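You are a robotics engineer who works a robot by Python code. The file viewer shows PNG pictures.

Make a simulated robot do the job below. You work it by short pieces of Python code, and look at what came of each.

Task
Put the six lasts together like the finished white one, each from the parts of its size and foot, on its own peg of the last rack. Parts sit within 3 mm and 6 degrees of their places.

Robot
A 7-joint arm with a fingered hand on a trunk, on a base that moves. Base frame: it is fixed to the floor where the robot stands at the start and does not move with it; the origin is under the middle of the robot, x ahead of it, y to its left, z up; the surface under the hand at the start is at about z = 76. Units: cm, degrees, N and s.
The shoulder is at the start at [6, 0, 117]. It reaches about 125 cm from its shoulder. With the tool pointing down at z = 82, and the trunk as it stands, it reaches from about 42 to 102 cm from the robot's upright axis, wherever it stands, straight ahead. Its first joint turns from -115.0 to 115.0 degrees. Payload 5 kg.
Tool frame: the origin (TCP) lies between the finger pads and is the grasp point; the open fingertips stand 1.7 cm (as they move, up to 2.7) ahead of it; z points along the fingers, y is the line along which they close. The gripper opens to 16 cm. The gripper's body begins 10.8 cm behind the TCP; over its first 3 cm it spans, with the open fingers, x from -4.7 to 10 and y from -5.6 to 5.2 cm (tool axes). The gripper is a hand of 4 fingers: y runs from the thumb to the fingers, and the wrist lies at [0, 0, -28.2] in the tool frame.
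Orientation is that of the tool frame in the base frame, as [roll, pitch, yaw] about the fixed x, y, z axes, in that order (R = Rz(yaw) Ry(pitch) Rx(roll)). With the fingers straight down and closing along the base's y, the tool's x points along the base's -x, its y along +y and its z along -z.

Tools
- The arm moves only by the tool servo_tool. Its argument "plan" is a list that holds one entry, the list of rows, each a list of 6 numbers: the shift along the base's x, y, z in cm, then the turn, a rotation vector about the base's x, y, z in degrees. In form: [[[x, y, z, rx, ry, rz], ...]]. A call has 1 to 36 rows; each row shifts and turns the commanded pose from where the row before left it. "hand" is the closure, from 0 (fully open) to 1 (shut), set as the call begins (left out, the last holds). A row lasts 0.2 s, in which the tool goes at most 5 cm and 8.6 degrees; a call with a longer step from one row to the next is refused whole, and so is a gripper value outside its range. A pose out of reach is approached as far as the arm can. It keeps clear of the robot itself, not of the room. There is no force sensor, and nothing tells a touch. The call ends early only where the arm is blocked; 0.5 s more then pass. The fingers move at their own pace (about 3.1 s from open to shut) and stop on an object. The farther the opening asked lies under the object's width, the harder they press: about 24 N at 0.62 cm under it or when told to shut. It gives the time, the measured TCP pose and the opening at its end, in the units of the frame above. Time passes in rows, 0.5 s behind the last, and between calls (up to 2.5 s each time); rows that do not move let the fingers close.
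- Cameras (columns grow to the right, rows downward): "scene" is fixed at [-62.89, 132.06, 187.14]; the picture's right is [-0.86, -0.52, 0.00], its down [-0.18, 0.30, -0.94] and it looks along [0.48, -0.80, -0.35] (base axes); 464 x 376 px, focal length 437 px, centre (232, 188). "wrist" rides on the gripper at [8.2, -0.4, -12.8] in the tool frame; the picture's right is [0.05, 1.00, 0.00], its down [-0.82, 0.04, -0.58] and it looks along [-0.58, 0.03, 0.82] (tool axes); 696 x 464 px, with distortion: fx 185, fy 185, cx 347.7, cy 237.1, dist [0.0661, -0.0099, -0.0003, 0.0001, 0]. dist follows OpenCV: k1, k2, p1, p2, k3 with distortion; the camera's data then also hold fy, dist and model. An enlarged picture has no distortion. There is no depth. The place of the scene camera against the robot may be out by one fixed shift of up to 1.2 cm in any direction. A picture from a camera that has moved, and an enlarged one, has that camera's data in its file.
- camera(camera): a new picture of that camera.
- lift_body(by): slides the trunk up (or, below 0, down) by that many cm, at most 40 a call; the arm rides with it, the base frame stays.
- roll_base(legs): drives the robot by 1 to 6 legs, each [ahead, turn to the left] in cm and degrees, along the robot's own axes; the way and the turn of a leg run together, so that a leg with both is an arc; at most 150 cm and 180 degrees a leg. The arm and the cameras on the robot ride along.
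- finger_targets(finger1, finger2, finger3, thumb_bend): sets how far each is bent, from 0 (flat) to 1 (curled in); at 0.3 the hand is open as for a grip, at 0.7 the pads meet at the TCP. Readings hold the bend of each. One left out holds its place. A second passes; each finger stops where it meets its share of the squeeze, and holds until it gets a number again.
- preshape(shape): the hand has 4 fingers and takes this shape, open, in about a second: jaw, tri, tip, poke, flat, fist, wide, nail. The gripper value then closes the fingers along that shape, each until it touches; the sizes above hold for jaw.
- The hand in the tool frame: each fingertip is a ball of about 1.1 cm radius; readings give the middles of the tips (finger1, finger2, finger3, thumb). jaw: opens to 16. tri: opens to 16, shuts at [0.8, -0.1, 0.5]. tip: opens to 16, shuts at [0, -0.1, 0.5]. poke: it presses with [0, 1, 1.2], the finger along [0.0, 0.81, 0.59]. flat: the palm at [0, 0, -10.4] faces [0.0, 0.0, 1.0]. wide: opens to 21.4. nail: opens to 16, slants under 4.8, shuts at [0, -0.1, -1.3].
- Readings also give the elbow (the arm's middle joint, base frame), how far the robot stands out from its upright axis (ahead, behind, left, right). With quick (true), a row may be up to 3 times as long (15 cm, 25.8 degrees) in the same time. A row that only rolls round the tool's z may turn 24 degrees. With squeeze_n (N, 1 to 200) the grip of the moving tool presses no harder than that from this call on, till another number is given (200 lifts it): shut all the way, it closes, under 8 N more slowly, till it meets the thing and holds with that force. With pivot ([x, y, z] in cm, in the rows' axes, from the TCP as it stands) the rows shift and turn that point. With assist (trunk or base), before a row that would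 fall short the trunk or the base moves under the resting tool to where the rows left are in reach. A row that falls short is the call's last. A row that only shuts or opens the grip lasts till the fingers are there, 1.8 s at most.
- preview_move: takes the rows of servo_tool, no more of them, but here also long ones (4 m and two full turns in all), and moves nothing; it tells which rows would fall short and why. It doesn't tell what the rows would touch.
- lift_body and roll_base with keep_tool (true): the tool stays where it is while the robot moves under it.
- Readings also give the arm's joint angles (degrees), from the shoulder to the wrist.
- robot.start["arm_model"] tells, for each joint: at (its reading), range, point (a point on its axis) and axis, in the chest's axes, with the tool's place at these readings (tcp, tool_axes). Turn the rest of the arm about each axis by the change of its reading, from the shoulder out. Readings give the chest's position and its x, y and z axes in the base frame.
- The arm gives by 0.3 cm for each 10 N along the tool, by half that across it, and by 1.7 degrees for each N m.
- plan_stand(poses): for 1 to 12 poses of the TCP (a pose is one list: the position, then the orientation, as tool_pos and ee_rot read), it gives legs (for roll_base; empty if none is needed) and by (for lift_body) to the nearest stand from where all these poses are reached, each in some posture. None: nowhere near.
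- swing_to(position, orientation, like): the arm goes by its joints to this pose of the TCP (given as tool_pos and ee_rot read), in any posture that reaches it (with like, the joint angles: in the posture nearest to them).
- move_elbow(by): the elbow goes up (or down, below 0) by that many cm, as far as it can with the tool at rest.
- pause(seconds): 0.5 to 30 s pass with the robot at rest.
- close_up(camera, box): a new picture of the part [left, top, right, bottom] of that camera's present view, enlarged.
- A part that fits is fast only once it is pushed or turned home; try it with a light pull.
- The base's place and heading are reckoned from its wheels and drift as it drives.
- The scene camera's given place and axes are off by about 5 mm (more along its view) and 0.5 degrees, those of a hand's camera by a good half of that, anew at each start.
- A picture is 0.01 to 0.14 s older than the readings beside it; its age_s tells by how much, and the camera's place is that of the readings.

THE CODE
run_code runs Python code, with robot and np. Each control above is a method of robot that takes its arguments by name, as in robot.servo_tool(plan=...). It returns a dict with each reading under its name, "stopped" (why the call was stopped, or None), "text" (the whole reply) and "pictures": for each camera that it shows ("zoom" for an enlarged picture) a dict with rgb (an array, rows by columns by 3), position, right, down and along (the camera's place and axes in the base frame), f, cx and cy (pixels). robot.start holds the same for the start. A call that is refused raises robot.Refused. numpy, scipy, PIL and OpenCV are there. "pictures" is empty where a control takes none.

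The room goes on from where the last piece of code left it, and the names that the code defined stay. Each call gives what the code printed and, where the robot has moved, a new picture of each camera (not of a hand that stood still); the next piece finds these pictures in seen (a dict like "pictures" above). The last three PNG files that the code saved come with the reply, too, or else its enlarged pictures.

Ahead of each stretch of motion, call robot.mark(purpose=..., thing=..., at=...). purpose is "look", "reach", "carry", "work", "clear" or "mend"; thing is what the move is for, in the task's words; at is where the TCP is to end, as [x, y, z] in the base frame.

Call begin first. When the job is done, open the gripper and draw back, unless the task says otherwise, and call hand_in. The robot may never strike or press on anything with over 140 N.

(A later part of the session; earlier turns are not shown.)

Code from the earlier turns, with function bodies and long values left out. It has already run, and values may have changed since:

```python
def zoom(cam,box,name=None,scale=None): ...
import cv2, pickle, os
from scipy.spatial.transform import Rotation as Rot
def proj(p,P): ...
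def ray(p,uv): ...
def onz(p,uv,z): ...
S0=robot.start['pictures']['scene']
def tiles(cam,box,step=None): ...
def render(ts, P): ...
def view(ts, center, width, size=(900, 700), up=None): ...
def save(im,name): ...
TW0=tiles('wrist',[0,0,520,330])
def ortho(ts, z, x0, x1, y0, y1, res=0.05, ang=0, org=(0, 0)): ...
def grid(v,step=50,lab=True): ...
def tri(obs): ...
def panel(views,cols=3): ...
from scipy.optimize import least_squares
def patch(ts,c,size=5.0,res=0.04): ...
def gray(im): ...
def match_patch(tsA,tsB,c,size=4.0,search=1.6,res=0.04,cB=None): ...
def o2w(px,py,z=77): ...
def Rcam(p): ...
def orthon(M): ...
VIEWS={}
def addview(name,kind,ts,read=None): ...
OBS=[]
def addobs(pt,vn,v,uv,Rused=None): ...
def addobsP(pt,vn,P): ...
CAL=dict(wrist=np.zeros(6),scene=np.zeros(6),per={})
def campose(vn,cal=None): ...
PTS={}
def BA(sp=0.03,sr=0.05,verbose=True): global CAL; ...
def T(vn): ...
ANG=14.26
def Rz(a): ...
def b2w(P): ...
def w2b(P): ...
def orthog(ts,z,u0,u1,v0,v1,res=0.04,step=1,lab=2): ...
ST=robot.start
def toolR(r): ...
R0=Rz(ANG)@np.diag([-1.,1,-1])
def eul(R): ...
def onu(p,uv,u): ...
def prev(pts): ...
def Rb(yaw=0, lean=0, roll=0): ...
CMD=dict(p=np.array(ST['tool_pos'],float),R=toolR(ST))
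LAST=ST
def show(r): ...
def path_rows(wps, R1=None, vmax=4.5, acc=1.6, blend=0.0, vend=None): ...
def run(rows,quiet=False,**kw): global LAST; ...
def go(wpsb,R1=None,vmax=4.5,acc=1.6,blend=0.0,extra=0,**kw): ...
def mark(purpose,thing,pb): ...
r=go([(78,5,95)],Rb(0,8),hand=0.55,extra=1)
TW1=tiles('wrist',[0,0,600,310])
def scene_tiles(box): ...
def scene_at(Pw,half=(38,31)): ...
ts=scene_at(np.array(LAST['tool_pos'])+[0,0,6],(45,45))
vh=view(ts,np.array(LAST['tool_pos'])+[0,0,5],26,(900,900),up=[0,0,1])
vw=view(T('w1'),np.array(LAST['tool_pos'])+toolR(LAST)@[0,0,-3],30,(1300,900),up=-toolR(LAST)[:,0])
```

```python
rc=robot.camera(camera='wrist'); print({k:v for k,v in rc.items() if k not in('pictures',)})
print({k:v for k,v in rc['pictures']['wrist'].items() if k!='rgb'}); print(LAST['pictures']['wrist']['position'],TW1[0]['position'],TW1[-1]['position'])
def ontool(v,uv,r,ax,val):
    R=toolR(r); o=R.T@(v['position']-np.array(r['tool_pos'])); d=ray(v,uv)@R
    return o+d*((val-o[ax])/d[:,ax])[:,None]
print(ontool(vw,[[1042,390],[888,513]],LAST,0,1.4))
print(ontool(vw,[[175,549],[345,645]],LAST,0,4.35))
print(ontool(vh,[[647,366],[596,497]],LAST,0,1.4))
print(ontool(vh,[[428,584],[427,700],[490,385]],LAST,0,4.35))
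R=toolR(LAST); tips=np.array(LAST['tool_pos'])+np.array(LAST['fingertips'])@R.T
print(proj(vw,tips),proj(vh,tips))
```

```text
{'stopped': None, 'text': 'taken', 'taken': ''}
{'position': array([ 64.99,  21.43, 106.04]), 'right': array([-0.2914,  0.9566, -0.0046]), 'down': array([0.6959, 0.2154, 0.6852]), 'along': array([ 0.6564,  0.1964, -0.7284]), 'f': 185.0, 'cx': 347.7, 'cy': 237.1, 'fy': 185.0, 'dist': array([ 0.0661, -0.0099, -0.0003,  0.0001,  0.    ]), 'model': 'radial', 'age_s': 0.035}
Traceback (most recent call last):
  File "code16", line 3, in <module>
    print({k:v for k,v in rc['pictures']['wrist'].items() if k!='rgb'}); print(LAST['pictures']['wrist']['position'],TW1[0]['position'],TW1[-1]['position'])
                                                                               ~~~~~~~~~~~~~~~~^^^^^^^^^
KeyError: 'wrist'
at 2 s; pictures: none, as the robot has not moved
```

```python
print(seen['wrist']['position'],TW1[0]['position'],TW1[-1]['position'])
def ontool(v,uv,r,ax,val):
    R=toolR(r); o=R.T@(v['position']-np.array(r['tool_pos'])); d=ray(v,uv)@R
    return o+d*((val-o[ax])/d[:,ax])[:,None]
np.set_printoptions(precision=2,suppress=True,linewidth=160)
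print(ontool(vw,[[1042,390],[888,513]],LAST,0,1.4))
print(ontool(vw,[[175,549],[345,645]],LAST,0,4.35))
print(ontool(vh,[[647,366],[596,497]],LAST,0,1.4))
print(ontool(vh,[[428,584],[427,700],[490,385]],LAST,0,4.35))
R=toolR(LAST); tips=np.array(LAST['tool_pos'])+np.array(LAST['fingertips'])@R.T
print(proj(vw,tips),proj(vh,tips))
print('cam in tool',R.T@(TW1[0]['position']-np.array(LAST['tool_pos'])), toolR(ST).T@(TW0[0]['position']-np.array(ST['tool_pos'])))
print(np.round(R.T@Rcam(TW1[0]),4).tolist(), np.round(toolR(ST).T@Rcam(TW0[0]),4).tolist())
# features on the foreparts' tops and the heels' tops, matched between views
def multi_match(name,cb,views,size=2.0,search=0.8,res=0.03,thr=0.85):
    c=b2w(cb); ref=views[0]; out=[]
    for vn in views[1:]:
        r=match_patch(T(ref),T(vn),c,size,search,res)
        if r is not None and r[1]>thr: out.append((vn,r[0],r[1]))
    if out:
        if not any(o[0]==name and o[1]==ref for o in OBS): addobsC(name,ref,c)
        for vn,P,s in out: addobsC(name,vn,P)
    print(name,[(vn,w2b(P-c)[:2].round(2).tolist(),round(s,2)) for vn,P,s in out])
def addobsC(pt,vn,P):
    p,R=campose(vn); d=R.T@(np.array(P)-p); OBS.append((pt,vn,d/np.linalg.norm(d)))
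for i,v in enumerate([13,4.4,-4.3,-12.9,-21.4,-30]):
    multi_match('Ft%d'%i,[77.4,v,79.56],['w1','w0','s'],2.0)
    multi_match('Fu%d'%i,[79.2,v,79.56],['w1','w0','s'],2.0)
    if i in(1,4): multi_match('Ht%d'%i,[92.3,4.4 if i==1 else -23,83.76],['w1','w0','s'],1.4)
```

```text
[ 64.99  21.43 106.04] [ 64.99  21.43 106.04] [ 64.99  21.43 106.04]
[[ 1.4  -6.73 -6.01]
 [ 1.4  -5.25 -2.35]]
[[ 4.35  6.43 -6.16]
 [ 4.35  5.67 -2.67]]
[[ 1.4  -6.51 -6.13]
 [ 1.4  -4.8  -2.3 ]]
[[  4.35   7.64  -6.12]
 [  4.35   6.93  -1.93]
 [  4.35   5.91 -11.88]]
[[471.49 640.82]
 [494.84 536.09]
 [513.89 454.34]
 [842.68 528.18]] [[433.8  720.54]
 [350.96 678.87]
 [272.38 634.06]
 [557.03 550.23]]
cam in tool [  8.19  -0.3  -12.57] [  8.07  -0.3  -12.67]
[[0.0497, -0.8157, -0.5764], [0.9988, 0.0414, 0.0277], [0.0011, -0.5772, 0.8167]] [[0.0509, -0.8158, -0.5761], [0.9987, 0.042, 0.029], [0.0005, -0.5768, 0.8169]]
Ft0 [('w0', [0.21, -0.03], 0.98), ('s', [0.22, -0.16], 0.91)]
Fu0 [('s', [0.23, -0.17], 0.93)]
Ft1 [('w0', [0.21, -0.06], 0.97), ('s', [0.22, -0.15], 0.91)]
Fu1 []
Ht1 [('w0', [0.23, -0.09], 0.98), ('s', [0.22, -0.07], 0.94)]
Ft2 [('w0', [0.21, -0.08], 0.98), ('s', [0.22, -0.19], 0.92)]
Fu2 [('w0', [0.22, -0.08], 0.96), ('s', [0.23, -0.19], 0.92)]
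Ft3 [('w0', [0.21, -0.1], 0.96), ('s', [0.24, -0.2], 0.88)]
Fu3 [('w0', [0.22, -0.1], 0.99), ('s', [0.25, -0.21], 0.91)]
Ft4 [('w0', [0.22, -0.12], 0.99), ('s', [0.23, -0.2], 0.91)]
Fu4 [('w0', [0.22, -0.12], 0.99), ('s', [0.23, -0.2], 0.91)]
Ht4 [('w0', [0.22, -0.19], 0.98), ('s', [0.2, -0.21], 0.89)]
Ft5 [('s', [0.24, -0.23], 0.9)]
Fu5 [('s', [0.25, -0.24], 0.93)]
at 2 s; pictures: none, as the robot has not moved
```

```python
zr=BA(sp=0.06,sr=0.08)
for k in PTS:
    if not k.startswith('rk') or k in('rkFL','rkFR','rkNR'): print(k,np.round(w2b(PTS[k]),2),end='; ')
r=go([(89.5,13.0,89.5),(90.3,13.05,86.8)],Rb(0,8),blend=2.5,hand=0.6,extra=1)
```

```text
wrist [-0.09 -0.07  0.14 -0.05 -0.02  0.09] [0.28 0.26 0.28 0.17 0.16 0.18]
scene [ 0.66 -0.81  0.49 -0.41 -0.27  0.18]
rack z 77.461 0.376 rms 0.38
w0 [-0.03  0.01 -0.02  0.01  0.02  0.01]
w1 [ 0.03 -0.01  0.02 -0.   -0.03 -0.01]
worst [('rkFL', 's', np.float64(2.1)), ('rkFL', 'w0', np.float64(1.0)), ('H27R_fr', 'w0', np.float64(0.9)), ('H27R_rl', 'w0', np.float64(0.9)), ('H27R_rl', 's', np.float64(0.8)), ('H27R_fr', 's', np.float64(0.8))]
F27L_bl [75.43  6.49 76.35]; F27L_tl [75.33  6.35 79.44]; F27L_tr [75.35  2.25 79.49]; F29L_bl [75.3  -2.09 76.37]; F29L_tl [75.2  -2.14 79.49]; F29L_tr [75.24 -6.6  79.48]; F31R_bl [ 75.22 -10.67  76.32]; F31R_tl [ 75.14 -10.69  79.46]; F31R_tr [ 75.14 -15.4   79.43]; H27R_fl [95.17 -3.26 83.63]; H27R_fr [95.13 -5.41 83.59]; H27R_rl [90.03 -3.47 83.65]; H27R_rr [90.01 -5.22 83.6 ]; H27R_sr [94.13 -5.2  83.61]; rkFL [65.03 16.45 77.46]; rkFR [ 65.11 -41.36  77.46]; rkNR [ 41.27 -41.34  77.46]; Ft0 [77.42 12.83 79.51]; Ft1 [77.44  4.24 79.51]; Ft2 [77.44 -4.45 79.52]; Ft3 [ 77.45 -13.04  79.54]; Ft4 [ 77.46 -21.53  79.54]; Ft5 [ 77.46 -30.1   79.56]; Fu0 [79.22 12.83 79.51]; Fu2 [79.24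 -4.45 79.53]; Fu3 [ 79.25 -13.03  79.55]; Fu4 [ 79.26 -21.52  79.54]; Fu5 [ 79.26 -30.08  79.57]; Ht1 [92.41  4.25 83.61]; Ht4 [ 92.41 -23.21  83.65]; t 4.1 stop None bench [90.22 13.16 86.65] err [-0.08  0.11 -0.15] [ 0.2  -0.   -0.13] w 6.44
  bend [0.54, 0.54, 0.54, 0.54] tips [[2.97, 4.21, 0.57], [-0.02, 4.09, 0.55], [-2.99, 4.16, 0.59], [0.04, -4.53, 0.33]] chest z 116.9
at 4 s; pictures: scene, wrist
```

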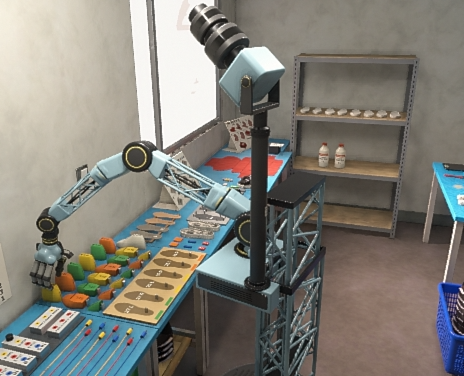

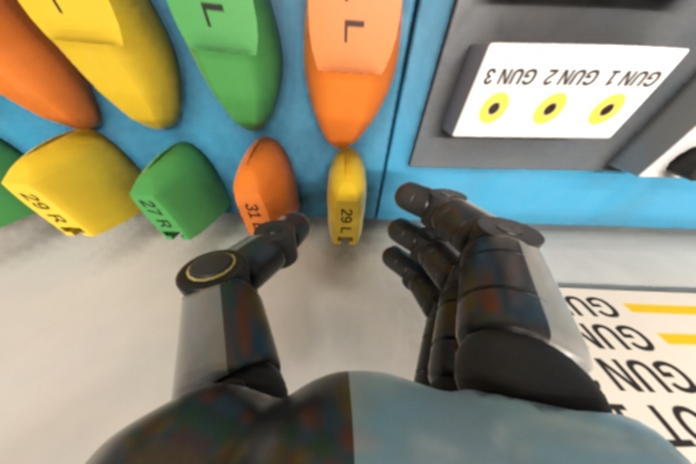

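```python
TW2=tiles('wrist',[0,0,450,290]); addview('w2','wrist',TW2,LAST)
R=toolR(LAST); print('cam in tool',R.T@(TW2[0]['position']-np.array(LAST['tool_pos'])),'cam bench',w2b(TW2[0]['position']))
save(orthog(T('w2'),83.62,83,98,-16,18,0.028),'a.png')
vw=view(T('w2'),b2w([91,13,82]),12,(1000,1000),up=b2w([1,0,0])); save(grid(vw),'b.png')
tips=np.array(LAST['tool_pos'])+np.array(LAST['fingertips'])@R.T
print(proj(vw,tips))
ts=scene_at(b2w([91,13,83]),(45,45))
vh=view(ts,b2w([91,13,83]),22,(1000,1000),up=[0,0,1]); save(grid(vh),'c.png'); print(proj(vh,tips))
```

```text
cam in tool [  8.04  -0.34 -12.85] cam bench [80.47 12.8  98.25]
[[ -1.1  621.25]
 [ 51.77 329.9 ]
 [ 79.84  87.49]
 [954.29 316.48]]
[[485.46 527.6 ]
 [388.63 460.06]
 [287.62 399.43]
 [660.4  309.45]]
at 4 s; pictures: a.png, b.png, c.png
```

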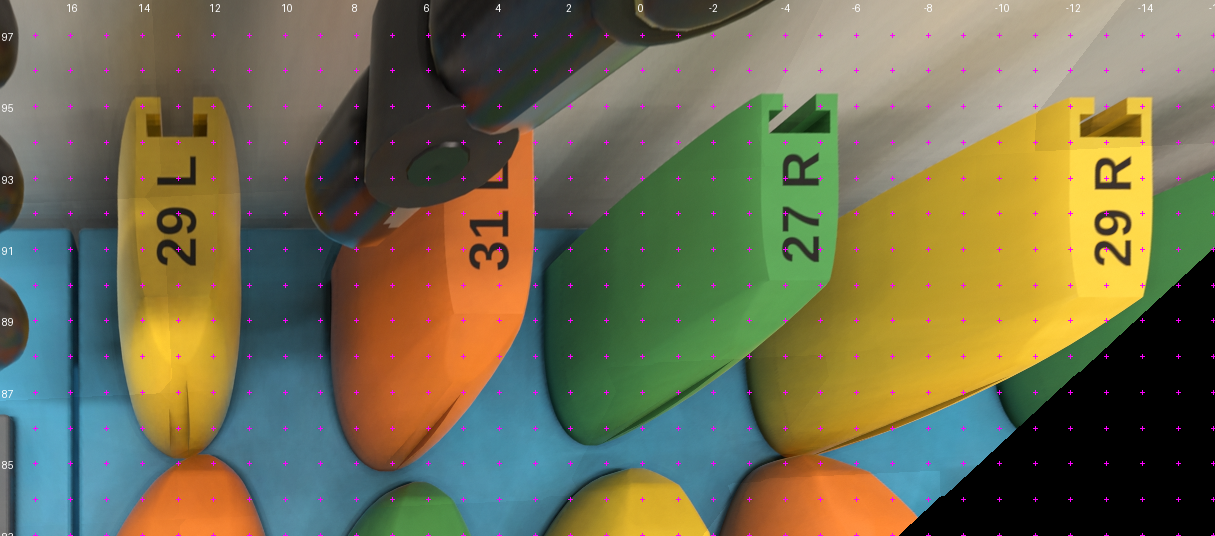

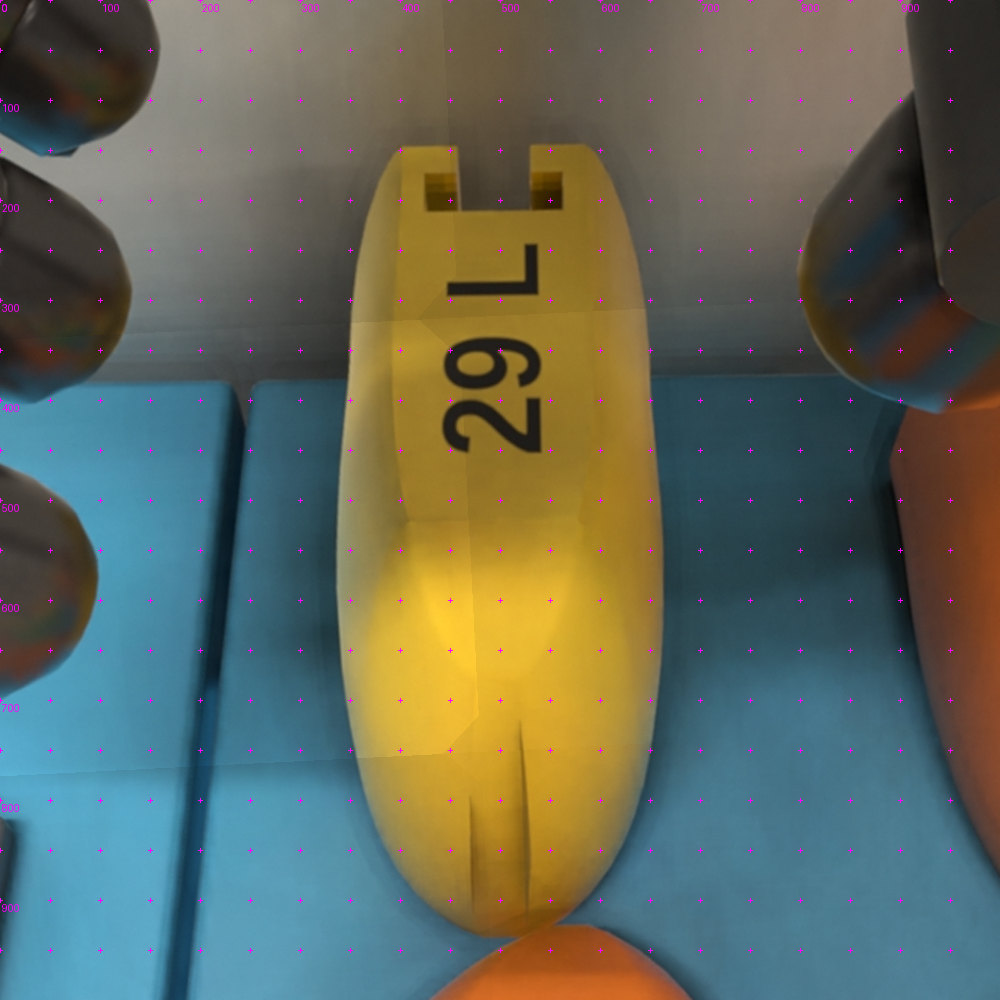

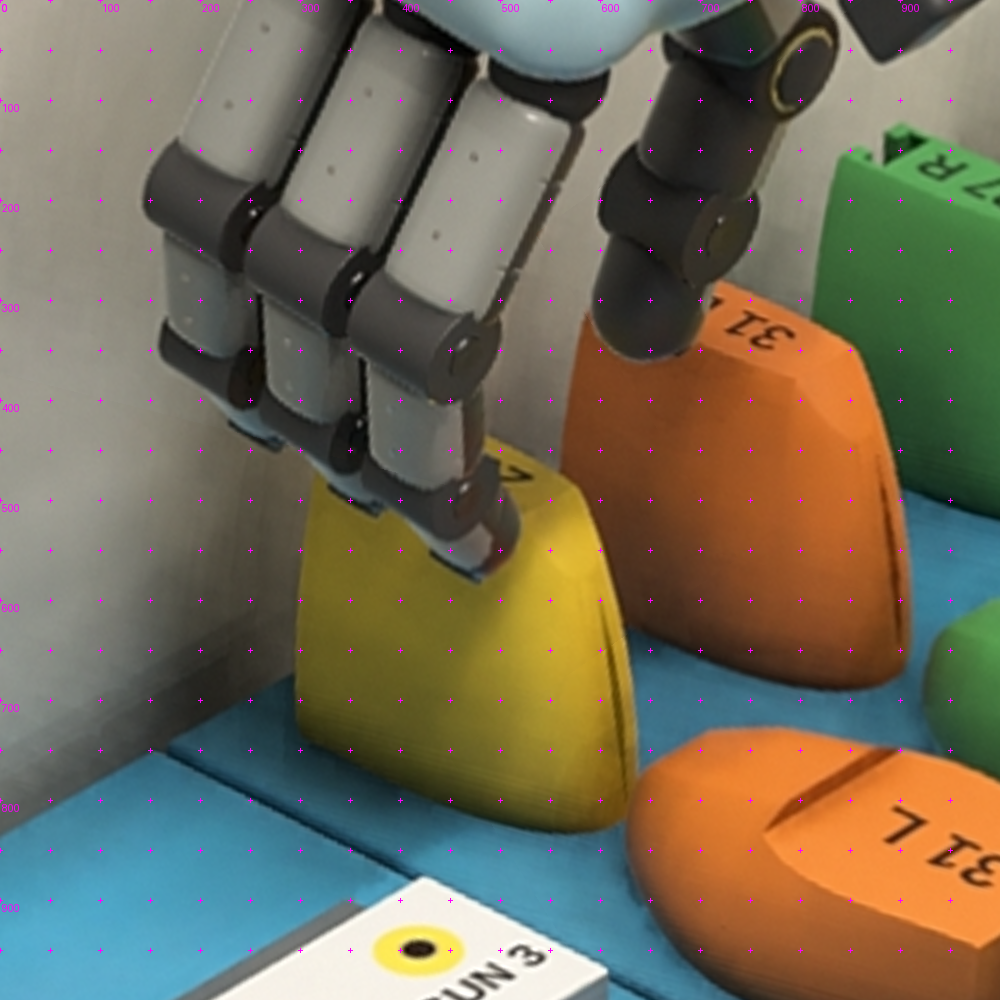

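```python
vw2=vw; r2=LAST
p2,R2=campose('w2')
def tipview(vn,i,w=5.0):
    V=VIEWS[vn]; r=V['read']; R=toolR(r); tip=np.array(r['tool_pos'])+R@np.array(r['fingertips'][i])
    v=view(V['tiles'],tip,w,(320,320),up=-R[:,0]); v['tip']=tip
    im=v['rgb'].astype(np.float32); im=(255*(im/255)**0.6).astype(np.uint8)
    rad=1.1*v['f']/np.linalg.norm(tip-v['position'])
    cv2.circle(im,(160,160),int(round(rad)),(255,0,0),1); v['rgb']=im
    return v
tv=[tipview(vn,i) for vn in('w0','w1','w2') for i in range(4)]
save(grid(panel(tv,4),40,False),'a.png')
```

```text
at 4 s; pictures: a.png
```

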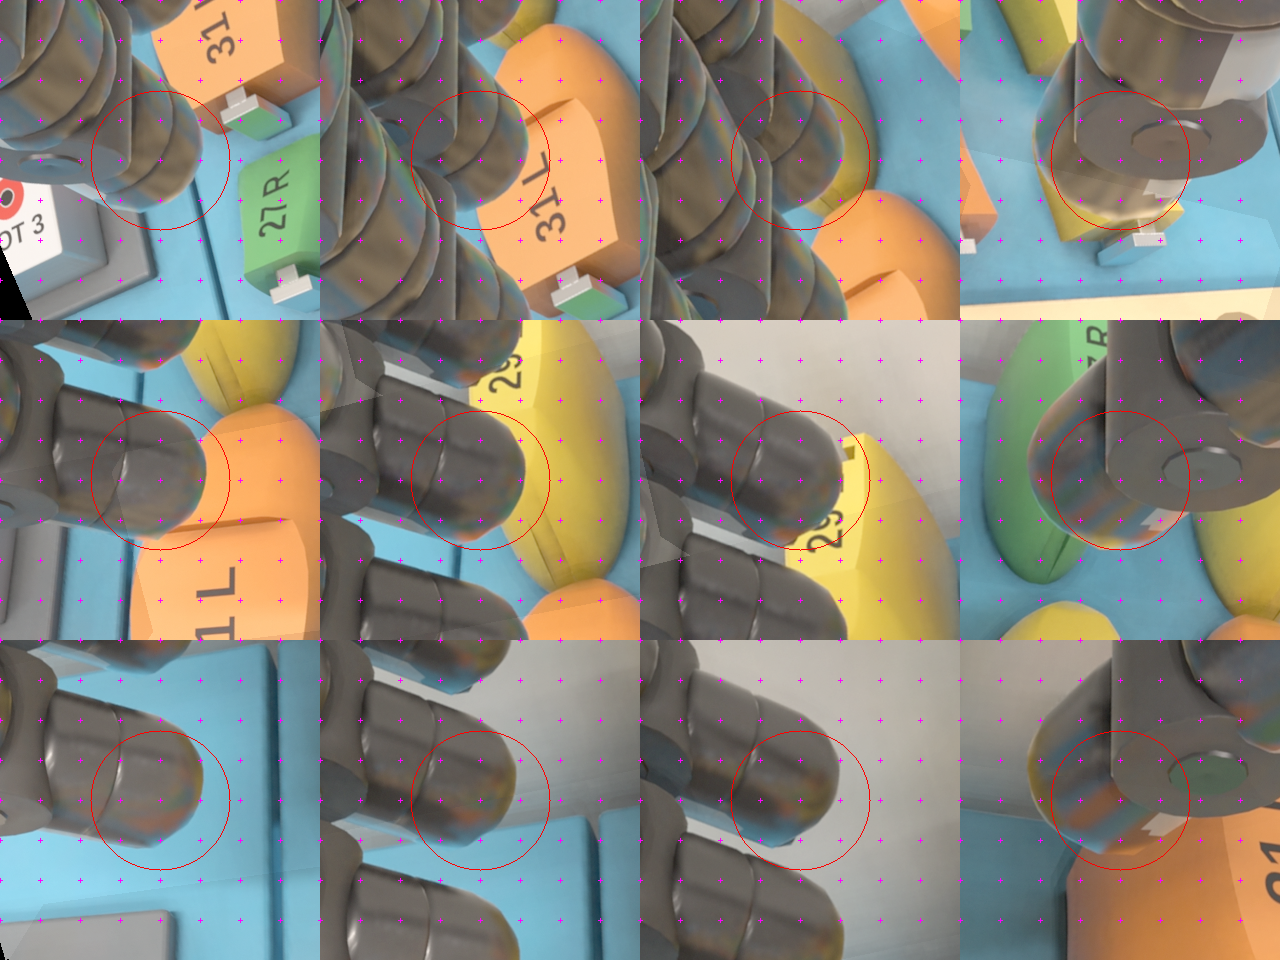

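```python
import inspect
def BA(sp=0.06,sr=0.08,verbose=True):
    global CAL
    cnt={}
    for o in OBS: cnt[o[0]]=cnt.get(o[0],0)+1
    pn=sorted(k for k in cnt if cnt[k]>1); pi={k:i for i,k in enumerate(pn)}
    obs=[o for o in OBS if o[0] in pi]
    vs=sorted(set(o[1] for o in obs)); ws=[v for v in vs if VIEWS[v]['kind']=='wrist']
    X0=[]
    for k in pn:
        A=np.zeros((3,3));b=np.zeros(3)
        for o in obs:
            if o[0]==k:
                p,R=campose(o[1]); d=R@o[2]; M=np.eye(3)-np.outer(d,d); A+=M;b+=M@p
        X0.append(np.linalg.solve(A,b))
    X0=np.array(X0); rk=np.array([k.startswith('rk') for k in pn])
    oi=np.array([pi[o[0]] for o in obs]); ov=np.array([vs.index(o[1]) for o in obs]); od=np.array([o[2] for o in obs])
    sig=np.array([0.0012 if VIEWS[o[1]]['kind']=='wrist' else 0.00025 for o in obs])
    def unpack(x):
        cal=dict(wrist=x[:6],scene=x[6:12],per={w:x[13+6*i:19+6*i] for i,w in enumerate(ws)})
        return cal,x[12],x[13+6*len(ws):].reshape(-1,3)
    def res(x):
        cal,zr,X=unpack(x)
        cp=[campose(v,cal) for v in vs]; P=np.array([c[0] for c in cp])[ov]; R=np.array([c[1] for c in cp])[ov]
        d=np.einsum('nji,nj->ni',R,X[oi]-P); d/=np.linalg.norm(d,axis=1)[:,None]
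        c=cal['wrist']
        r=[((d-od)/sig[:,None]).ravel(),(X[rk,2]-zr)/0.01,c/[.3,.3,.3,.3,.3,.3],cal['scene']/[1,1,1.2,.5,.5,.5],
           [(c[0]+16*np.radians(c[4])+0.35)/0.05,(c[1]-16*np.radians(c[3])+0.22)/0.07]]
        for w in ws: r.append(cal['per'][w]/[sp,sp,sp,sr,sr,sr])
        return np.concatenate(r)
    x0=np.concatenate([CAL['wrist'],CAL['scene'],[X0[rk,2].mean()],np.concatenate([CAL['per'].get(w,np.zeros(6)) for w in ws]),X0.ravel()])
    s=least_squares(res,x0,loss='soft_l1',f_scale=2.0,x_scale='jac',max_nfev=60)
    cal,zr,X=unpack(s.x); CAL=cal
    for k,x in zip(pn,X): PTS[k]=x
    r=np.linalg.norm(s.fun[:3*len(obs)].reshape(-1,3),axis=1)
    if verbose:
        cov=np.linalg.inv(s.jac.T@s.jac); sd=np.sqrt(np.diag(cov))
        print('wrist',np.round(cal['wrist'],3),np.round(sd[:6],3));print('scene',np.round(cal['scene'],3));print('rack z',round(zr,3),round(sd[12],3),'rms',np.sqrt((r**2).mean()).round(2))
        for w in ws: print(w,np.round(cal['per'][w],3))
        print('worst',[(obs[i][0],obs[i][1],float(round(r[i],1))) for i in np.argsort(-r)[:6]])
    return zr
for n,c in [('H29La',[91.3,13,83.62]),('H29Lb',[93.2,13,83.62]),('H27Ra',[91.4,-4.4,83.62]),('H27Rb',[93.2,-4.4,83.62]),('H29Ra',[91.3,-13.1,83.62]),('H29Rb',[93.1,-13.1,83.62])]:
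    multi_match(n,c,['w2','w0','s'] if '29L' not in n else ['w2','s'],1.5,thr=0.8)
def o2b(px,py,u1,v1,res,z): return b2w([u1-py*res,v1-px*res,z])
for n,px in [('H27R_fl',(762,94.5)),('H27R_fr',(837.5,94.5)),('H27R_sr',(830,132.5))]: addobsC(n,'w2',o2b(*px,98,18,0.028,83.62))
zr=BA()
for k in PTS:
    if k[0]=='H' or k in('rkFL','rkFR','rkNR') or '_bl' in k: print(k,np.round(w2b(PTS[k]),2),end='; ')
```

```text
H29La [('s', [-0.19, -0.01], 0.9)]
H29Lb [('s', [-0.2, -0.01], 0.92)]
H27Ra [('w0', [-0.15, 0.09], 0.97), ('s', [-0.16, 0.1], 0.85)]
H27Rb [('w0', [-0.17, 0.09], 0.98), ('s', [-0.18, 0.11], 0.92)]
H29Ra [('w0', [-0.14, 0.15], 0.96), ('s', [-0.15, 0.14], 0.87)]
H29Rb [('w0', [-0.16, 0.15], 0.97), ('s', [-0.17, 0.15], 0.91)]
wrist [-0.31 -0.24  0.09 -0.12 -0.11  0.18] [0.06 0.08 0.27 0.15 0.14 0.15]
scene [ 0.74 -0.75  0.1  -0.4  -0.18  0.28]
rack z 77.331 0.276 rms 0.36
w0 [-0.01  0.01 -0.01  0.02  0.01 -0.  ]
w1 [ 0.04  0.01  0.04 -0.01 -0.05 -0.01]
w2 [-0.02 -0.01 -0.04 -0.    0.02  0.  ]
worst [('rkFL', 's', 2.0), ('H27R_fr', 's', 1.3), ('rkFL', 'w0', 0.9), ('H27R_rl', 'w0', 0.9), ('H27R_rl', 's', 0.9), ('rkNR', 's', 0.7)]
F27L_bl [75.35  6.26 76.23]; F29L_bl [75.2  -2.34 76.26]; F31R_bl [ 75.1  -10.94  76.21]; H27R_fl [95.11 -3.55 83.56]; H27R_fr [95.13 -5.71 83.51]; H27R_rl [89.96 -3.75 83.57]; H27R_rr [89.93 -5.51 83.52]; H27R_sr [94.08 -5.5  83.52]; rkFL [64.94 16.27 77.33]; rkFR [ 64.91 -41.71  77.33]; rkNR [ 40.99 -41.59  77.33]; Ht1 [92.37  3.98 83.54]; Ht4 [ 92.31 -23.55  83.57]; H27Ra [91.16 -4.6  83.55]; H27Rb [92.96 -4.6  83.55]; H29La [91.1  12.74 83.54]; H29Lb [93.   12.74 83.55]; H29Ra [ 91.04 -13.25  83.57]; H29Rb [ 92.83 -13.25  83.57];
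at 4 s; pictures: none, as the robot has not moved
```

```python
save(orthog(T('w2'),83.55,88,96.5,10.5,15,0.01,1,1),'a.png')
r=go([(91.13,12.74,81.3)],vmax=2.5,acc=1.2)
TW3=tiles('wrist',[260,110,440,290]); addview('w3','wrist',TW3,LAST)
vw=view(T('w3'),b2w([91,12.7,81]),10,(900,1000),up=b2w([1,0,0])); save(grid(vw),'b.png')
```

```text
t 5.6 stop None bench [91.09 12.85 81.2 ] err [-0.04  0.11 -0.1 ] [ 0.2  -0.   -0.13] w 6.44
  bend [0.54, 0.54, 0.54, 0.54] tips [[2.97, 4.21, 0.57], [-0.02, 4.09, 0.55], [-2.99, 4.16, 0.59], [0.04, -4.53, 0.33]] chest z 116.9
at 6 s; pictures: scene, wrist, a.png, b.png
```

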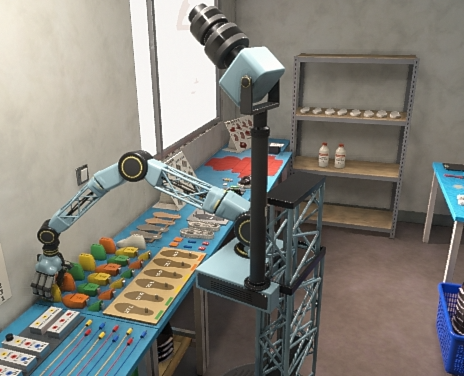

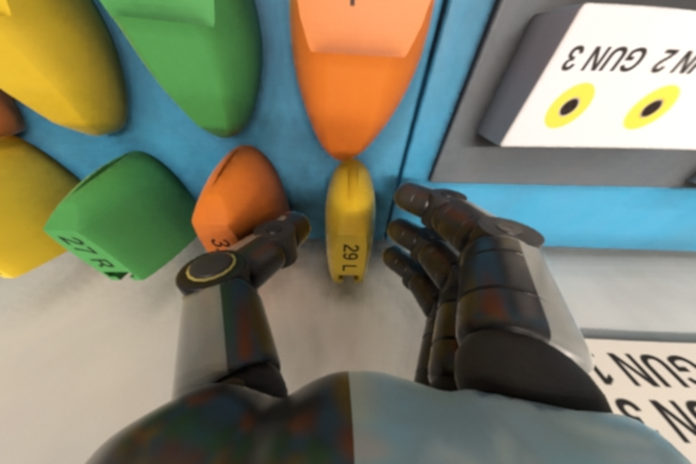

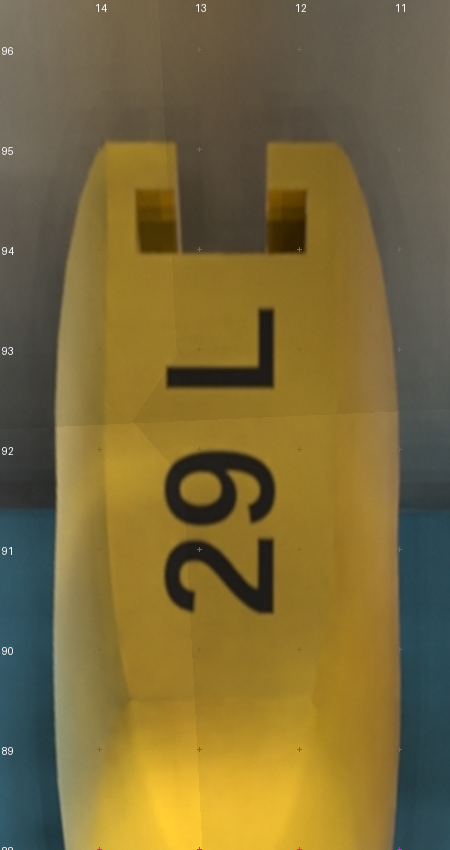

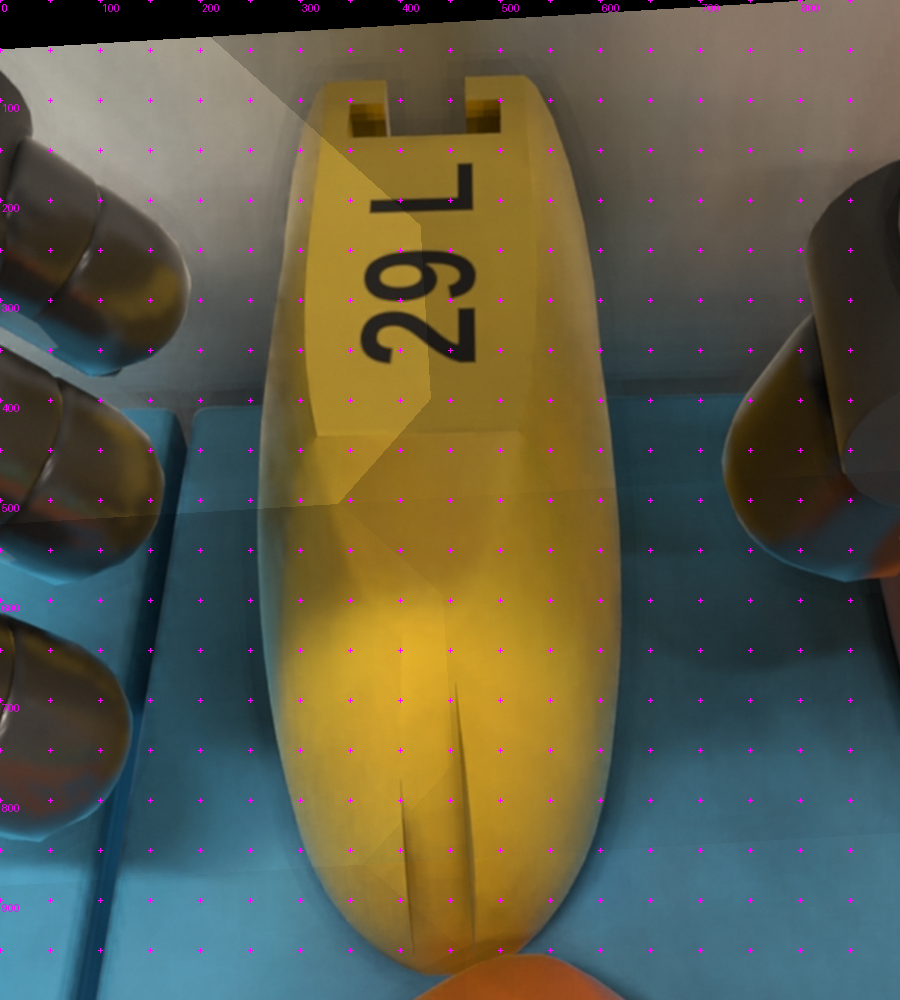

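```python
r=run([[0]*6]*4,hand=0.8)
TW4=tiles('wrist',[260,110,440,290]); addview('w4','wrist',TW4,LAST)
vw4=view(T('w4'),b2w([91,12.7,81]),10,(900,1000),up=b2w([1,0,0])); save(grid(vw4),'b.png')
```

```text
t 7.9 stop None bench [91.08 12.83 81.23] err [-0.05  0.09 -0.07] [ 0.3  -0.   -0.12] w 3.42
  bend [0.64, 0.61, 0.62, 0.62] tips [[2.99, 2.33, 0.46], [-0.03, 2.9, 0.63], [-3.0, 2.8, 0.51], [-0.07, -2.8, 0.36]] chest z 116.9
at 8 s; pictures: scene, wrist, b.png
```

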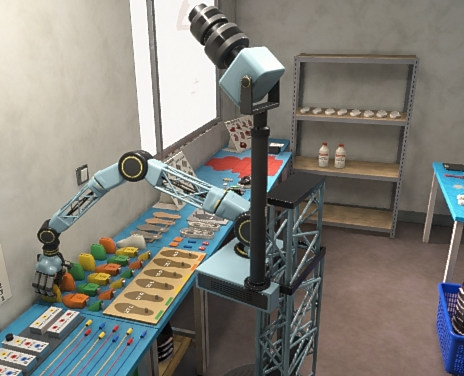

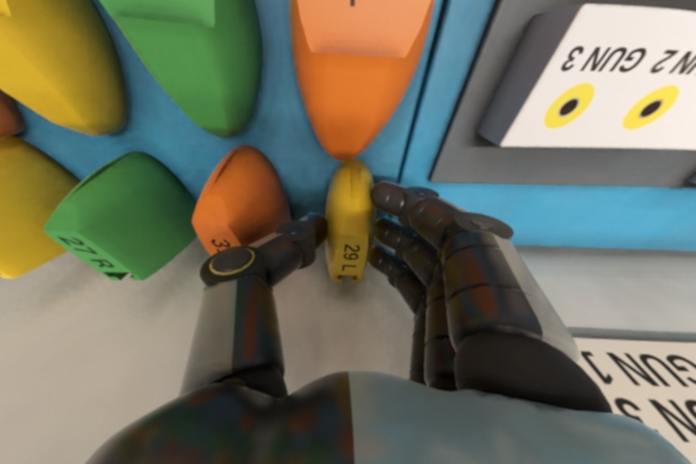

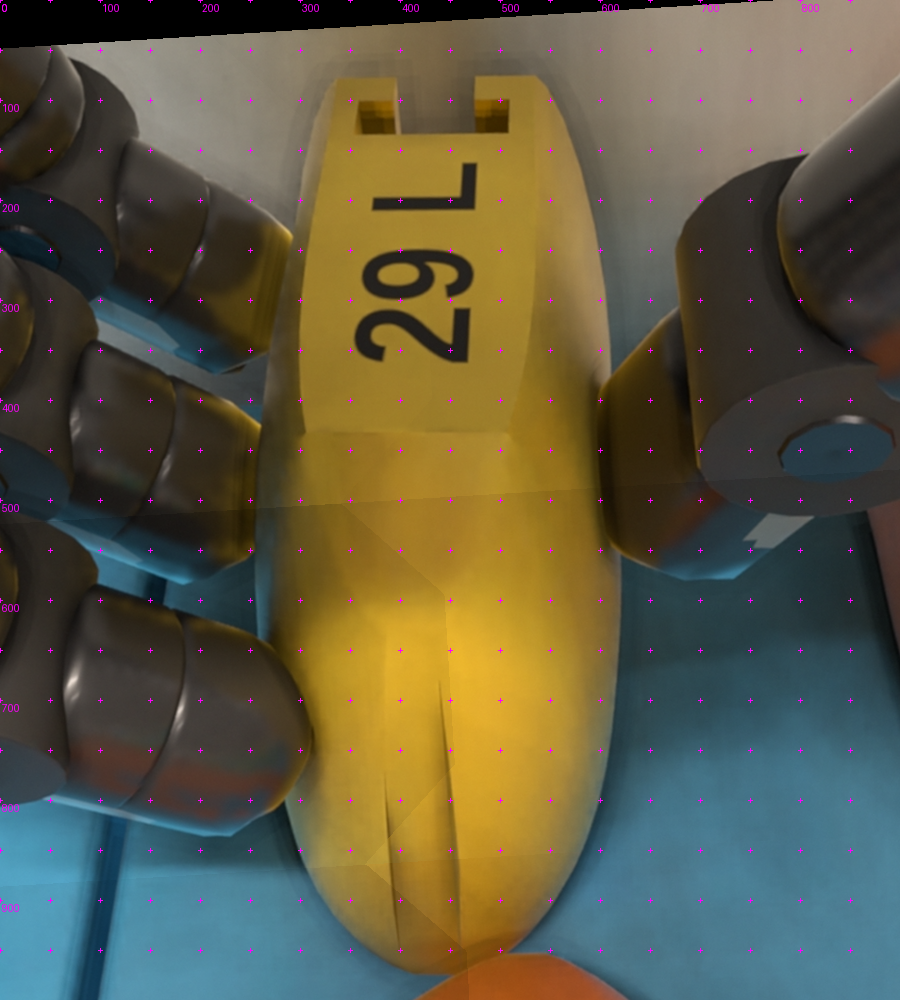

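```python
mark('carry','heel part 29 L to its peg',(48.3,-7.9,82.4))
rows=[[0]*6]*2+path_rows([b2w(p) for p in [(90.6,12.74,89),(52,-7.9,88.5),(48.3,-7.9,85.9)]],None,4.5,1.3,blend=[3,3])
print(len(rows))
r=run(rows,hand=0.86)
```

```text
18
t 11.9 stop None bench [48.22 -7.94 85.87] err [-0.08 -0.04 -0.03] [ 0.1  -0.1  -0.15] w 3.28
  bend [0.64, 0.61, 0.62, 0.62] tips [[2.94, 2.18, 0.46], [-0.02, 2.82, 0.57], [-3.01, 2.72, 0.6], [0.07, -2.73, 0.31]] chest z 116.9
at 12 s; pictures: scene, wrist
```

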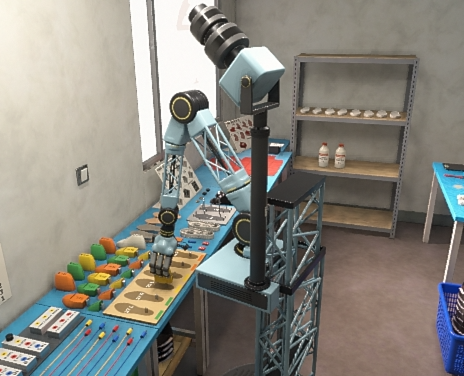

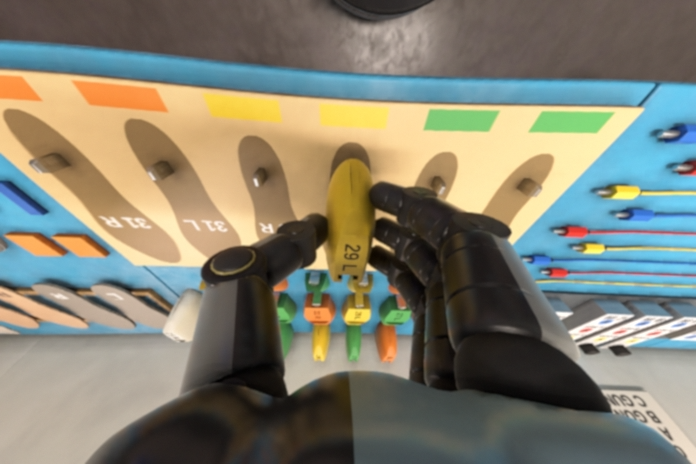

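```python
def render(ts,P):
    H,W=P.shape[:2]; Q=P.reshape(-1,3)
    acc=np.zeros((H,W,3),np.float32); ws=np.zeros((H,W),np.float32)
    p=ts[0]; d=Q-p['position']; z=d@p['along']; ok=(z>1e-6).reshape(H,W); z=np.where(z>1e-6,z,1)
    xn=((d@p['right'])/z).reshape(H,W).astype(np.float32); yn=((d@p['down'])/z).reshape(H,W).astype(np.float32)
    for p in ts:
        u=xn*np.float32(p['f'])+np.float32(p['cx']); v=yn*np.float32(p['f'])+np.float32(p['cy'])
        h,w=p['rgb'].shape[:2]
        m=np.clip(np.minimum(u,w-u),0,None)*np.clip(np.minimum(v,h-v),0,None)*ok
        if not (m>0).any(): continue
        m=(m/1e4)**1.5
        im=cv2.remap(p['rgb'],u-0.5,v-0.5,cv2.INTER_CUBIC,borderMode=cv2.BORDER_REPLICATE)
        acc+=im*m[...,None]; ws+=m
    return np.clip(acc/np.maximum(ws,1e-12)[...,None]+0.5,0,255).astype(np.uint8)
TW5=tiles('wrist',[0,60,660,290]); addview('w5','wrist',TW5,LAST)
R=toolR(LAST); print('cam in tool',R.T@(TW5[0]['position']-np.array(LAST['tool_pos'])),'cam bench',w2b(TW5[0]['position']))
save(orthog(T('w5'),77.33,39,58,-43,18,0.042),'a.png')
vw5=view(T('w5'),b2w([48.2,-7.9,85.6]),10,(700,800),up=b2w([1,0,0]))
TS5=scene_at(b2w([48,-7.9,83]),(38,31))
vh=view(TS5,b2w([48,-7.9,83]),14,(800,800),up=[0,0,1]); save(grid(np.hstack([vw5['rgb'],vh['rgb']])),'c.png')
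```

```text
cam in tool [  8.05  -0.32 -12.77] cam bench [38.45 -8.26 97.38]
at 12 s; pictures: a.png, c.png
```

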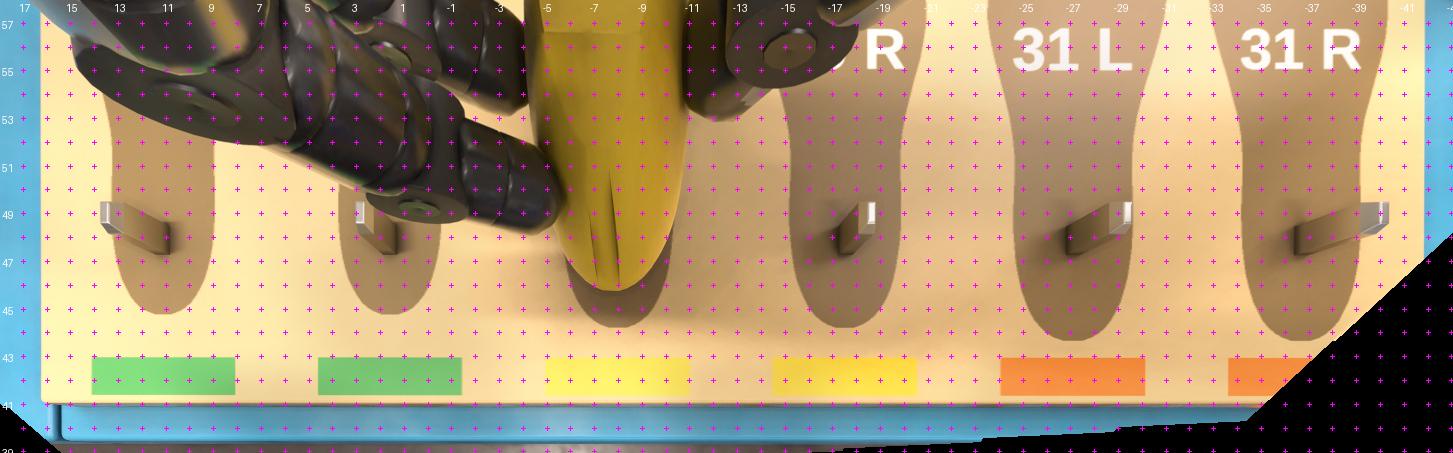

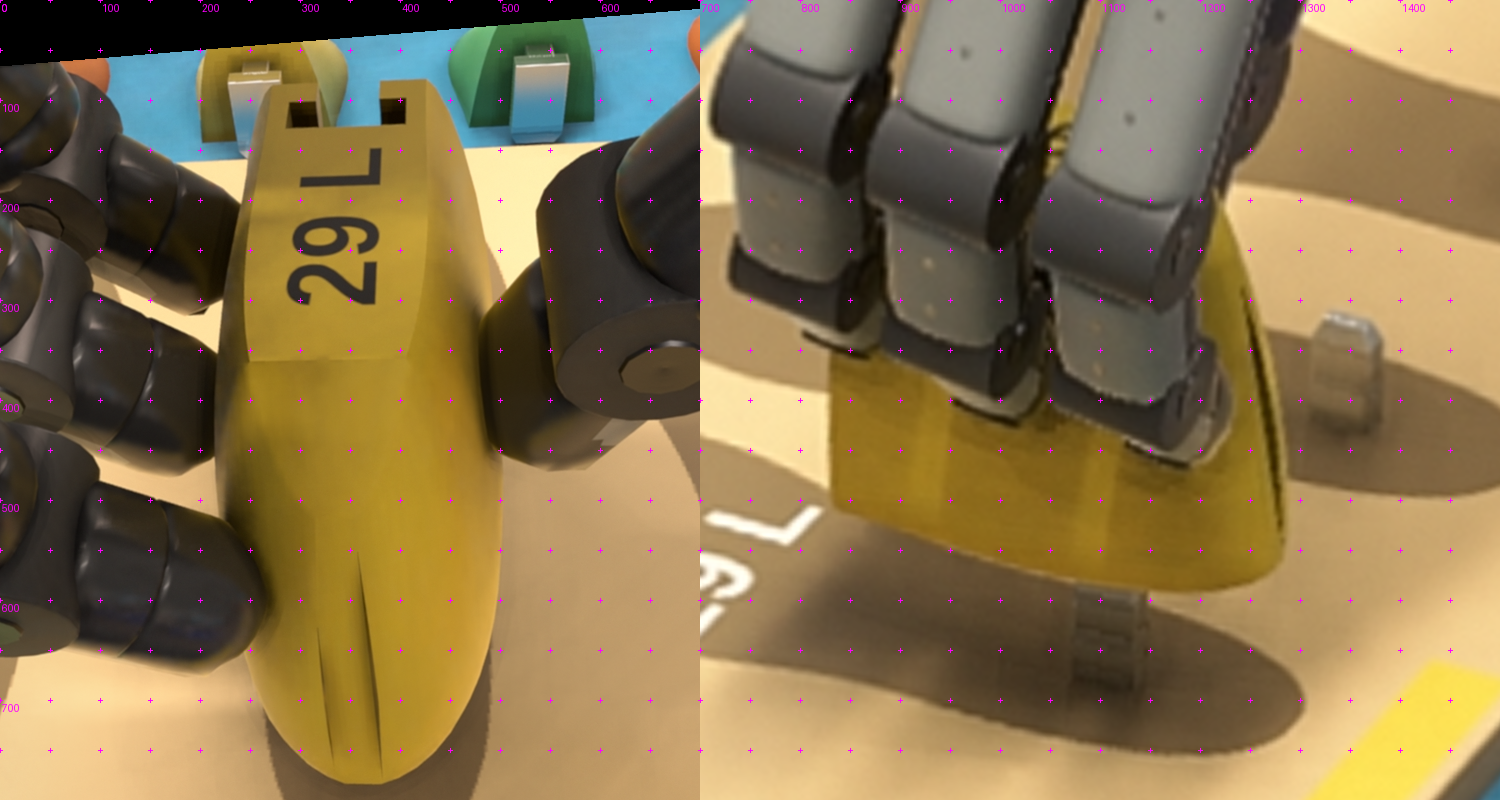

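```python
k=0
for v in [11.2,1.7,-7.8,-17.3,-26.8,-36.3]:
    for c in [[42.2,v+3,77.33],[42.2,v-3,77.33],[44.8,v,77.33]]:
        if v<-36 and c[1]<v-1: continue
        if abs(v+7.8)<.1 and c[0]>44: continue
        multi_match('rkp%d'%k,c,['w5','s']+(['w0'] if v<-15 and c[0]>44 else []),2.2,thr=0.85); k+=1
multi_match('rkt1',[55.9,-27,77.33],['w5','s','w0'],3.0); multi_match('rkt2',[55.9,-36.5,77.33],['w5','s','w0'],3.0)
for vn in('w3',):
    multi_match('H29La_'+vn,[91.1,12.76,83.55],['w2',vn],1.5); multi_match('H29Lb_'+vn,[93,12.76,83.55],['w2',vn],1.5)
zr=BA()
print(w2b(PTS['rkFL']),w2b(PTS['rkFR']),w2b(PTS['rkNR']),w2b(PTS['H29La']),w2b(PTS['F29L_bl']))
from scipy.ndimage import map_coordinates
def plane_edges(ts,P,R,org,ex,ey,x0,x1,y0,y1,res=0.01,maskf=None,lo=10,hi=25,sig=1.6,step=4,pol=True):
    # edges in a plane of the part (part frame: org + a*ex + b*ey)
    org,ex,ey=[np.array(a,float) for a in(org,ex,ey)]
    xs=np.arange(x0,x1,res);ys=np.arange(y0,y1,res); A,B=np.meshgrid(xs,ys,indexing='ij')
    L=org+A[...,None]*ex+B[...,None]*ey
    im=render(ts,P+L@R.T); g=cv2.GaussianBlur(gray(im),(0,0),sig); g=g*(128/max(np.median(g),1))
    ga=cv2.Sobel(g,cv2.CV_32F,0,1)/8; gb=cv2.Sobel(g,cv2.CV_32F,1,0)/8; mag=np.hypot(ga,gb)
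    e=cv2.Canny((gb*8).astype(np.int16),(ga*8).astype(np.int16),lo,hi,L2gradient=True)>0
    if maskf is not None: e&=maskf(A,B)
    i,j=np.nonzero(e); sel=np.random.RandomState(0).permutation(len(i))[:len(i)//step]; i,j=i[sel],j[sel]
    na,nb=ga[i,j]/mag[i,j],gb[i,j]/mag[i,j]
    m0=mag[i,j];mp=map_coordinates(mag,[i+na,j+nb],order=3);mm=map_coordinates(mag,[i-na,j-nb],order=3)
    d=np.clip(0.5*(mm-mp)/np.minimum(mm-2*m0+mp,-1e-6),-1,1)
    a=x0+(i+d*na)*res;b=y0+(j+d*nb)*res
    pts=org+a[:,None]*ex+b[:,None]*ey; nrm=na[:,None]*ex+nb[:,None]*ey; tan=-nb[:,None]*ex+na[:,None]*ey
    return dict(pts=pts,tan=tan,nrm=nrm*(1 if pol else 0))
def segs(S,ds=0.05,trim=0.05):
    pts=[];tan=[]
    for a,b in S:
        a,b=np.array(a,float),np.array(b,float);L=np.linalg.norm(b-a);t=(b-a)/L
        for s in np.linspace(trim,L-trim,max(2,int((L-2*trim)/ds)+1)): pts.append(a+s*t);tan.append(t)
    return dict(pts=np.array(pts),tan=np.array(tan),nrm=np.zeros((len(pts),3)))
def poly(Pl,close=False): return list(zip(Pl[:-1],Pl[1:]))+([(Pl[-1],Pl[0])] if close else [])
def cat(*ms): return {k:np.concatenate([m[k] for m in ms]) for k in('pts','tan','nrm')}
def find_edges(v,m,P,R,S,minmag=0.8):
    if 'blur' not in v: v['blur']=cv2.GaussianBlur(v['rgb'].astype(np.float32),(0,0),1.0)
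    X=P+m['pts']@R.T; uv=proj(v,X); t=proj(v,X+0.01*m['tan']@R.T)-uv; t/=np.linalg.norm(t,axis=1)[:,None]+1e-12
    n=np.stack([-t[:,1],t[:,0]],1); sg=np.sign(((proj(v,X+0.01*m['nrm']@R.T)-uv)*n).sum(1))*(np.abs(m['nrm']).sum(1)>0)
    s=np.arange(-S-1,S+1.01,0.5); prof=0
    for o in(-2,0,2):
        Q=(uv[:,None,:]+s[None,:,None]*n[:,None,:]+o*t[:,None,:]-0.5).astype(np.float32)
        prof=prof+cv2.remap(v['blur'],Q[...,0],Q[...,1],cv2.INTER_LINEAR,borderMode=cv2.BORDER_REPLICATE)/3
    d=(prof[:,2:]-prof[:,:-2]); s=s[1:-1]
    g=np.where(sg[:,None]!=0,np.clip(d.sum(-1)/1.73*sg[:,None],0,None),np.linalg.norm(d,axis=-1))
    pk=np.zeros_like(g,bool); pk[:,1:-1]=(g[:,1:-1]>=g[:,2:])&(g[:,1:-1]>g[:,:-2])
    sc=np.where(pk,np.sqrt(g)*np.exp(-0.5*(s/(0.7*S))**2),0); k=np.clip(sc.argmax(1),1,len(s)-2); i=np.arange(len(k))
    g0,gm,gp=g[i,k],g[i,k-1],g[i,k+1]; off=s[k]+0.5*np.clip(0.5*(gm-gp)/np.minimum(gm-2*g0+gp,-1e-6),-1,1)
    h,w=v['rgb'].shape[:2]
    ok=(sc.max(1)>0)&(g0>minmag)&(uv[:,0]>S)&(uv[:,0]<w-S)&(uv[:,1]>S)&(uv[:,1]<h-S)
    return uv+off[:,None]*n,n,ok,off
def track(pairs,P,R,sched=(25,15,8,5,3,3),prior=(0.5,0.5,0.5,5,5,5),piv=(0,0,0),verbose=True):
    # pairs: (view, model, sigma px)
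    P0,R0=P.copy(),R.copy(); piv=np.array(piv,float); x=np.zeros(6)
    def pose(x):
        Rn=R0@Rot.from_rotvec(x[3:],degrees=True).as_matrix(); return P0+R0@(piv+x[:3])-Rn@piv,Rn
    for S in sched:
        P,R=pose(x); F=[find_edges(v,m,P,R,S) for v,m,_ in pairs]
        def res(x):
            P,R=pose(x); r=[]
            for (v,m,sg),(q,n,ok,_) in zip(pairs,F):
                e=((proj(v,P+m['pts'][ok]@R.T)-q[ok])*n[ok]).sum(1); c=max(S/5,0.7)
                r.append(np.sign(e)*np.sqrt(c*c*np.log1p((e/c)**2))/sg)
            return np.concatenate(r+[x/np.array(prior)])
        s=least_squares(res,x,x_scale=[.1,.1,.1,1,1,1]); x=s.x
    P,R=pose(x); sd=np.sqrt(np.diag(np.linalg.inv(s.jac.T@s.jac)))
    if verbose:
        info=[]
        for v,m,_ in pairs:
            q,n,ok,off=find_edges(v,m,P,R,4); info.append('%d/%d med %.2f'%((ok&(abs(off)<1.5)).sum(),len(ok),np.median(abs(off[ok])) if ok.any() else 9))
        print('  fit',info,'sd',sd)
    return P,R
def overlay(v,m,P,R,col=(255,0,0),im=None):
    im=(v['rgb'] if im is None else im).copy()
    for x,y in proj(v,P+m['pts']@R.T):
        if 0<=x<im.shape[1] and 0<=y<im.shape[0]: im[int(y),int(x)]=col
    return im
def pstr(P,R): return 'pos %s rpy %s'%(w2b(P).round(3).tolist(),Rot.from_matrix(Rz(-ANG)@R).as_euler('xyz',degrees=True).round(2).tolist())
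save(np.hstack([orthog(T('w5'),zr,41,50,v-3.5,v+3.5,0.016,1,1) for v in(11.2,-17.3,-26.8)]),'a.png')
```

```text
rkp0 [('s', [-0.07, -0.03], 0.98)]
rkp1 [('s', [-0.07, -0.03], 0.96)]
rkp2 [('s', [-0.06, -0.05], 1.0)]
rkp3 [('s', [-0.08, -0.02], 0.97)]
rkp4 [('s', [-0.08, -0.01], 0.98)]
rkp5 [('s', [-0.07, -0.04], 1.0)]
rkp6 [('s', [-0.11, 0.01], 0.96)]
rkp7 [('s', [-0.12, 0.06], 0.93)]
rkp8 [('s', [-0.11, 0.03], 0.96)]
rkp9 [('s', [-0.08, 0.08], 0.92)]
rkp10 [('s', [-0.07, 0.02], 0.98), ('w0', [-0.1, 0.04], 0.98)]
rkp11 [('s', [-0.1, 0.07], 0.97)]
rkp12 [('s', [-0.1, 0.15], 0.96)]
rkp13 [('s', [-0.07, 0.09], 0.97), ('w0', [-0.11, 0.1], 0.99)]
rkp14 [('s', [-0.09, 0.15], 0.97)]
rkp15 [('s', [-0.08, 0.16], 0.96), ('w0', [-0.12, 0.16], 0.98)]
rkt1 [('s', [-0.16, 0.11], 0.96), ('w0', [-0.18, 0.12], 0.98)]
rkt2 [('s', [-0.16, 0.17], 0.96), ('w0', [-0.2, 0.18], 0.98)]
H29La_w3 [('w3', [0.21, 0.11], 0.99)]
H29Lb_w3 [('w3', [0.24, 0.11], 0.98)]
wrist [-0.33 -0.23  0.03 -0.08 -0.04  0.17] [0.06 0.08 0.24 0.13 0.11 0.11]
scene [ 0.84 -0.93  0.31 -0.43 -0.23  0.22]
rack z 77.443 0.208 rms 0.33
w0 [ 0.01  0.01 -0.    0.   -0.    0.01]
w1 [ 0.04  0.02  0.06 -0.   -0.06 -0.  ]
w2 [-0.04  0.01 -0.02 -0.    0.02  0.01]
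w3 [ 0.01 -0.04  0.   -0.01 -0.01 -0.01]
w5 [-0.01  0.   -0.04  0.03  0.03 -0.01]
worst [('rkFL', 's', 2.1), ('H27R_fr', 's', 1.3), ('rkFL', 'w0', 1.0), ('H27R_rl', 'w0', 0.9), ('H27R_rl', 's', 0.9), ('rkNR', 's', 0.7)]
[64.88 16.27 77.44] [ 64.9  -41.61  77.44] [ 41.03 -41.54  77.44] [91.03 12.77 83.62] [75.15 -2.3  76.35]
at 12 s; pictures: a.png
```

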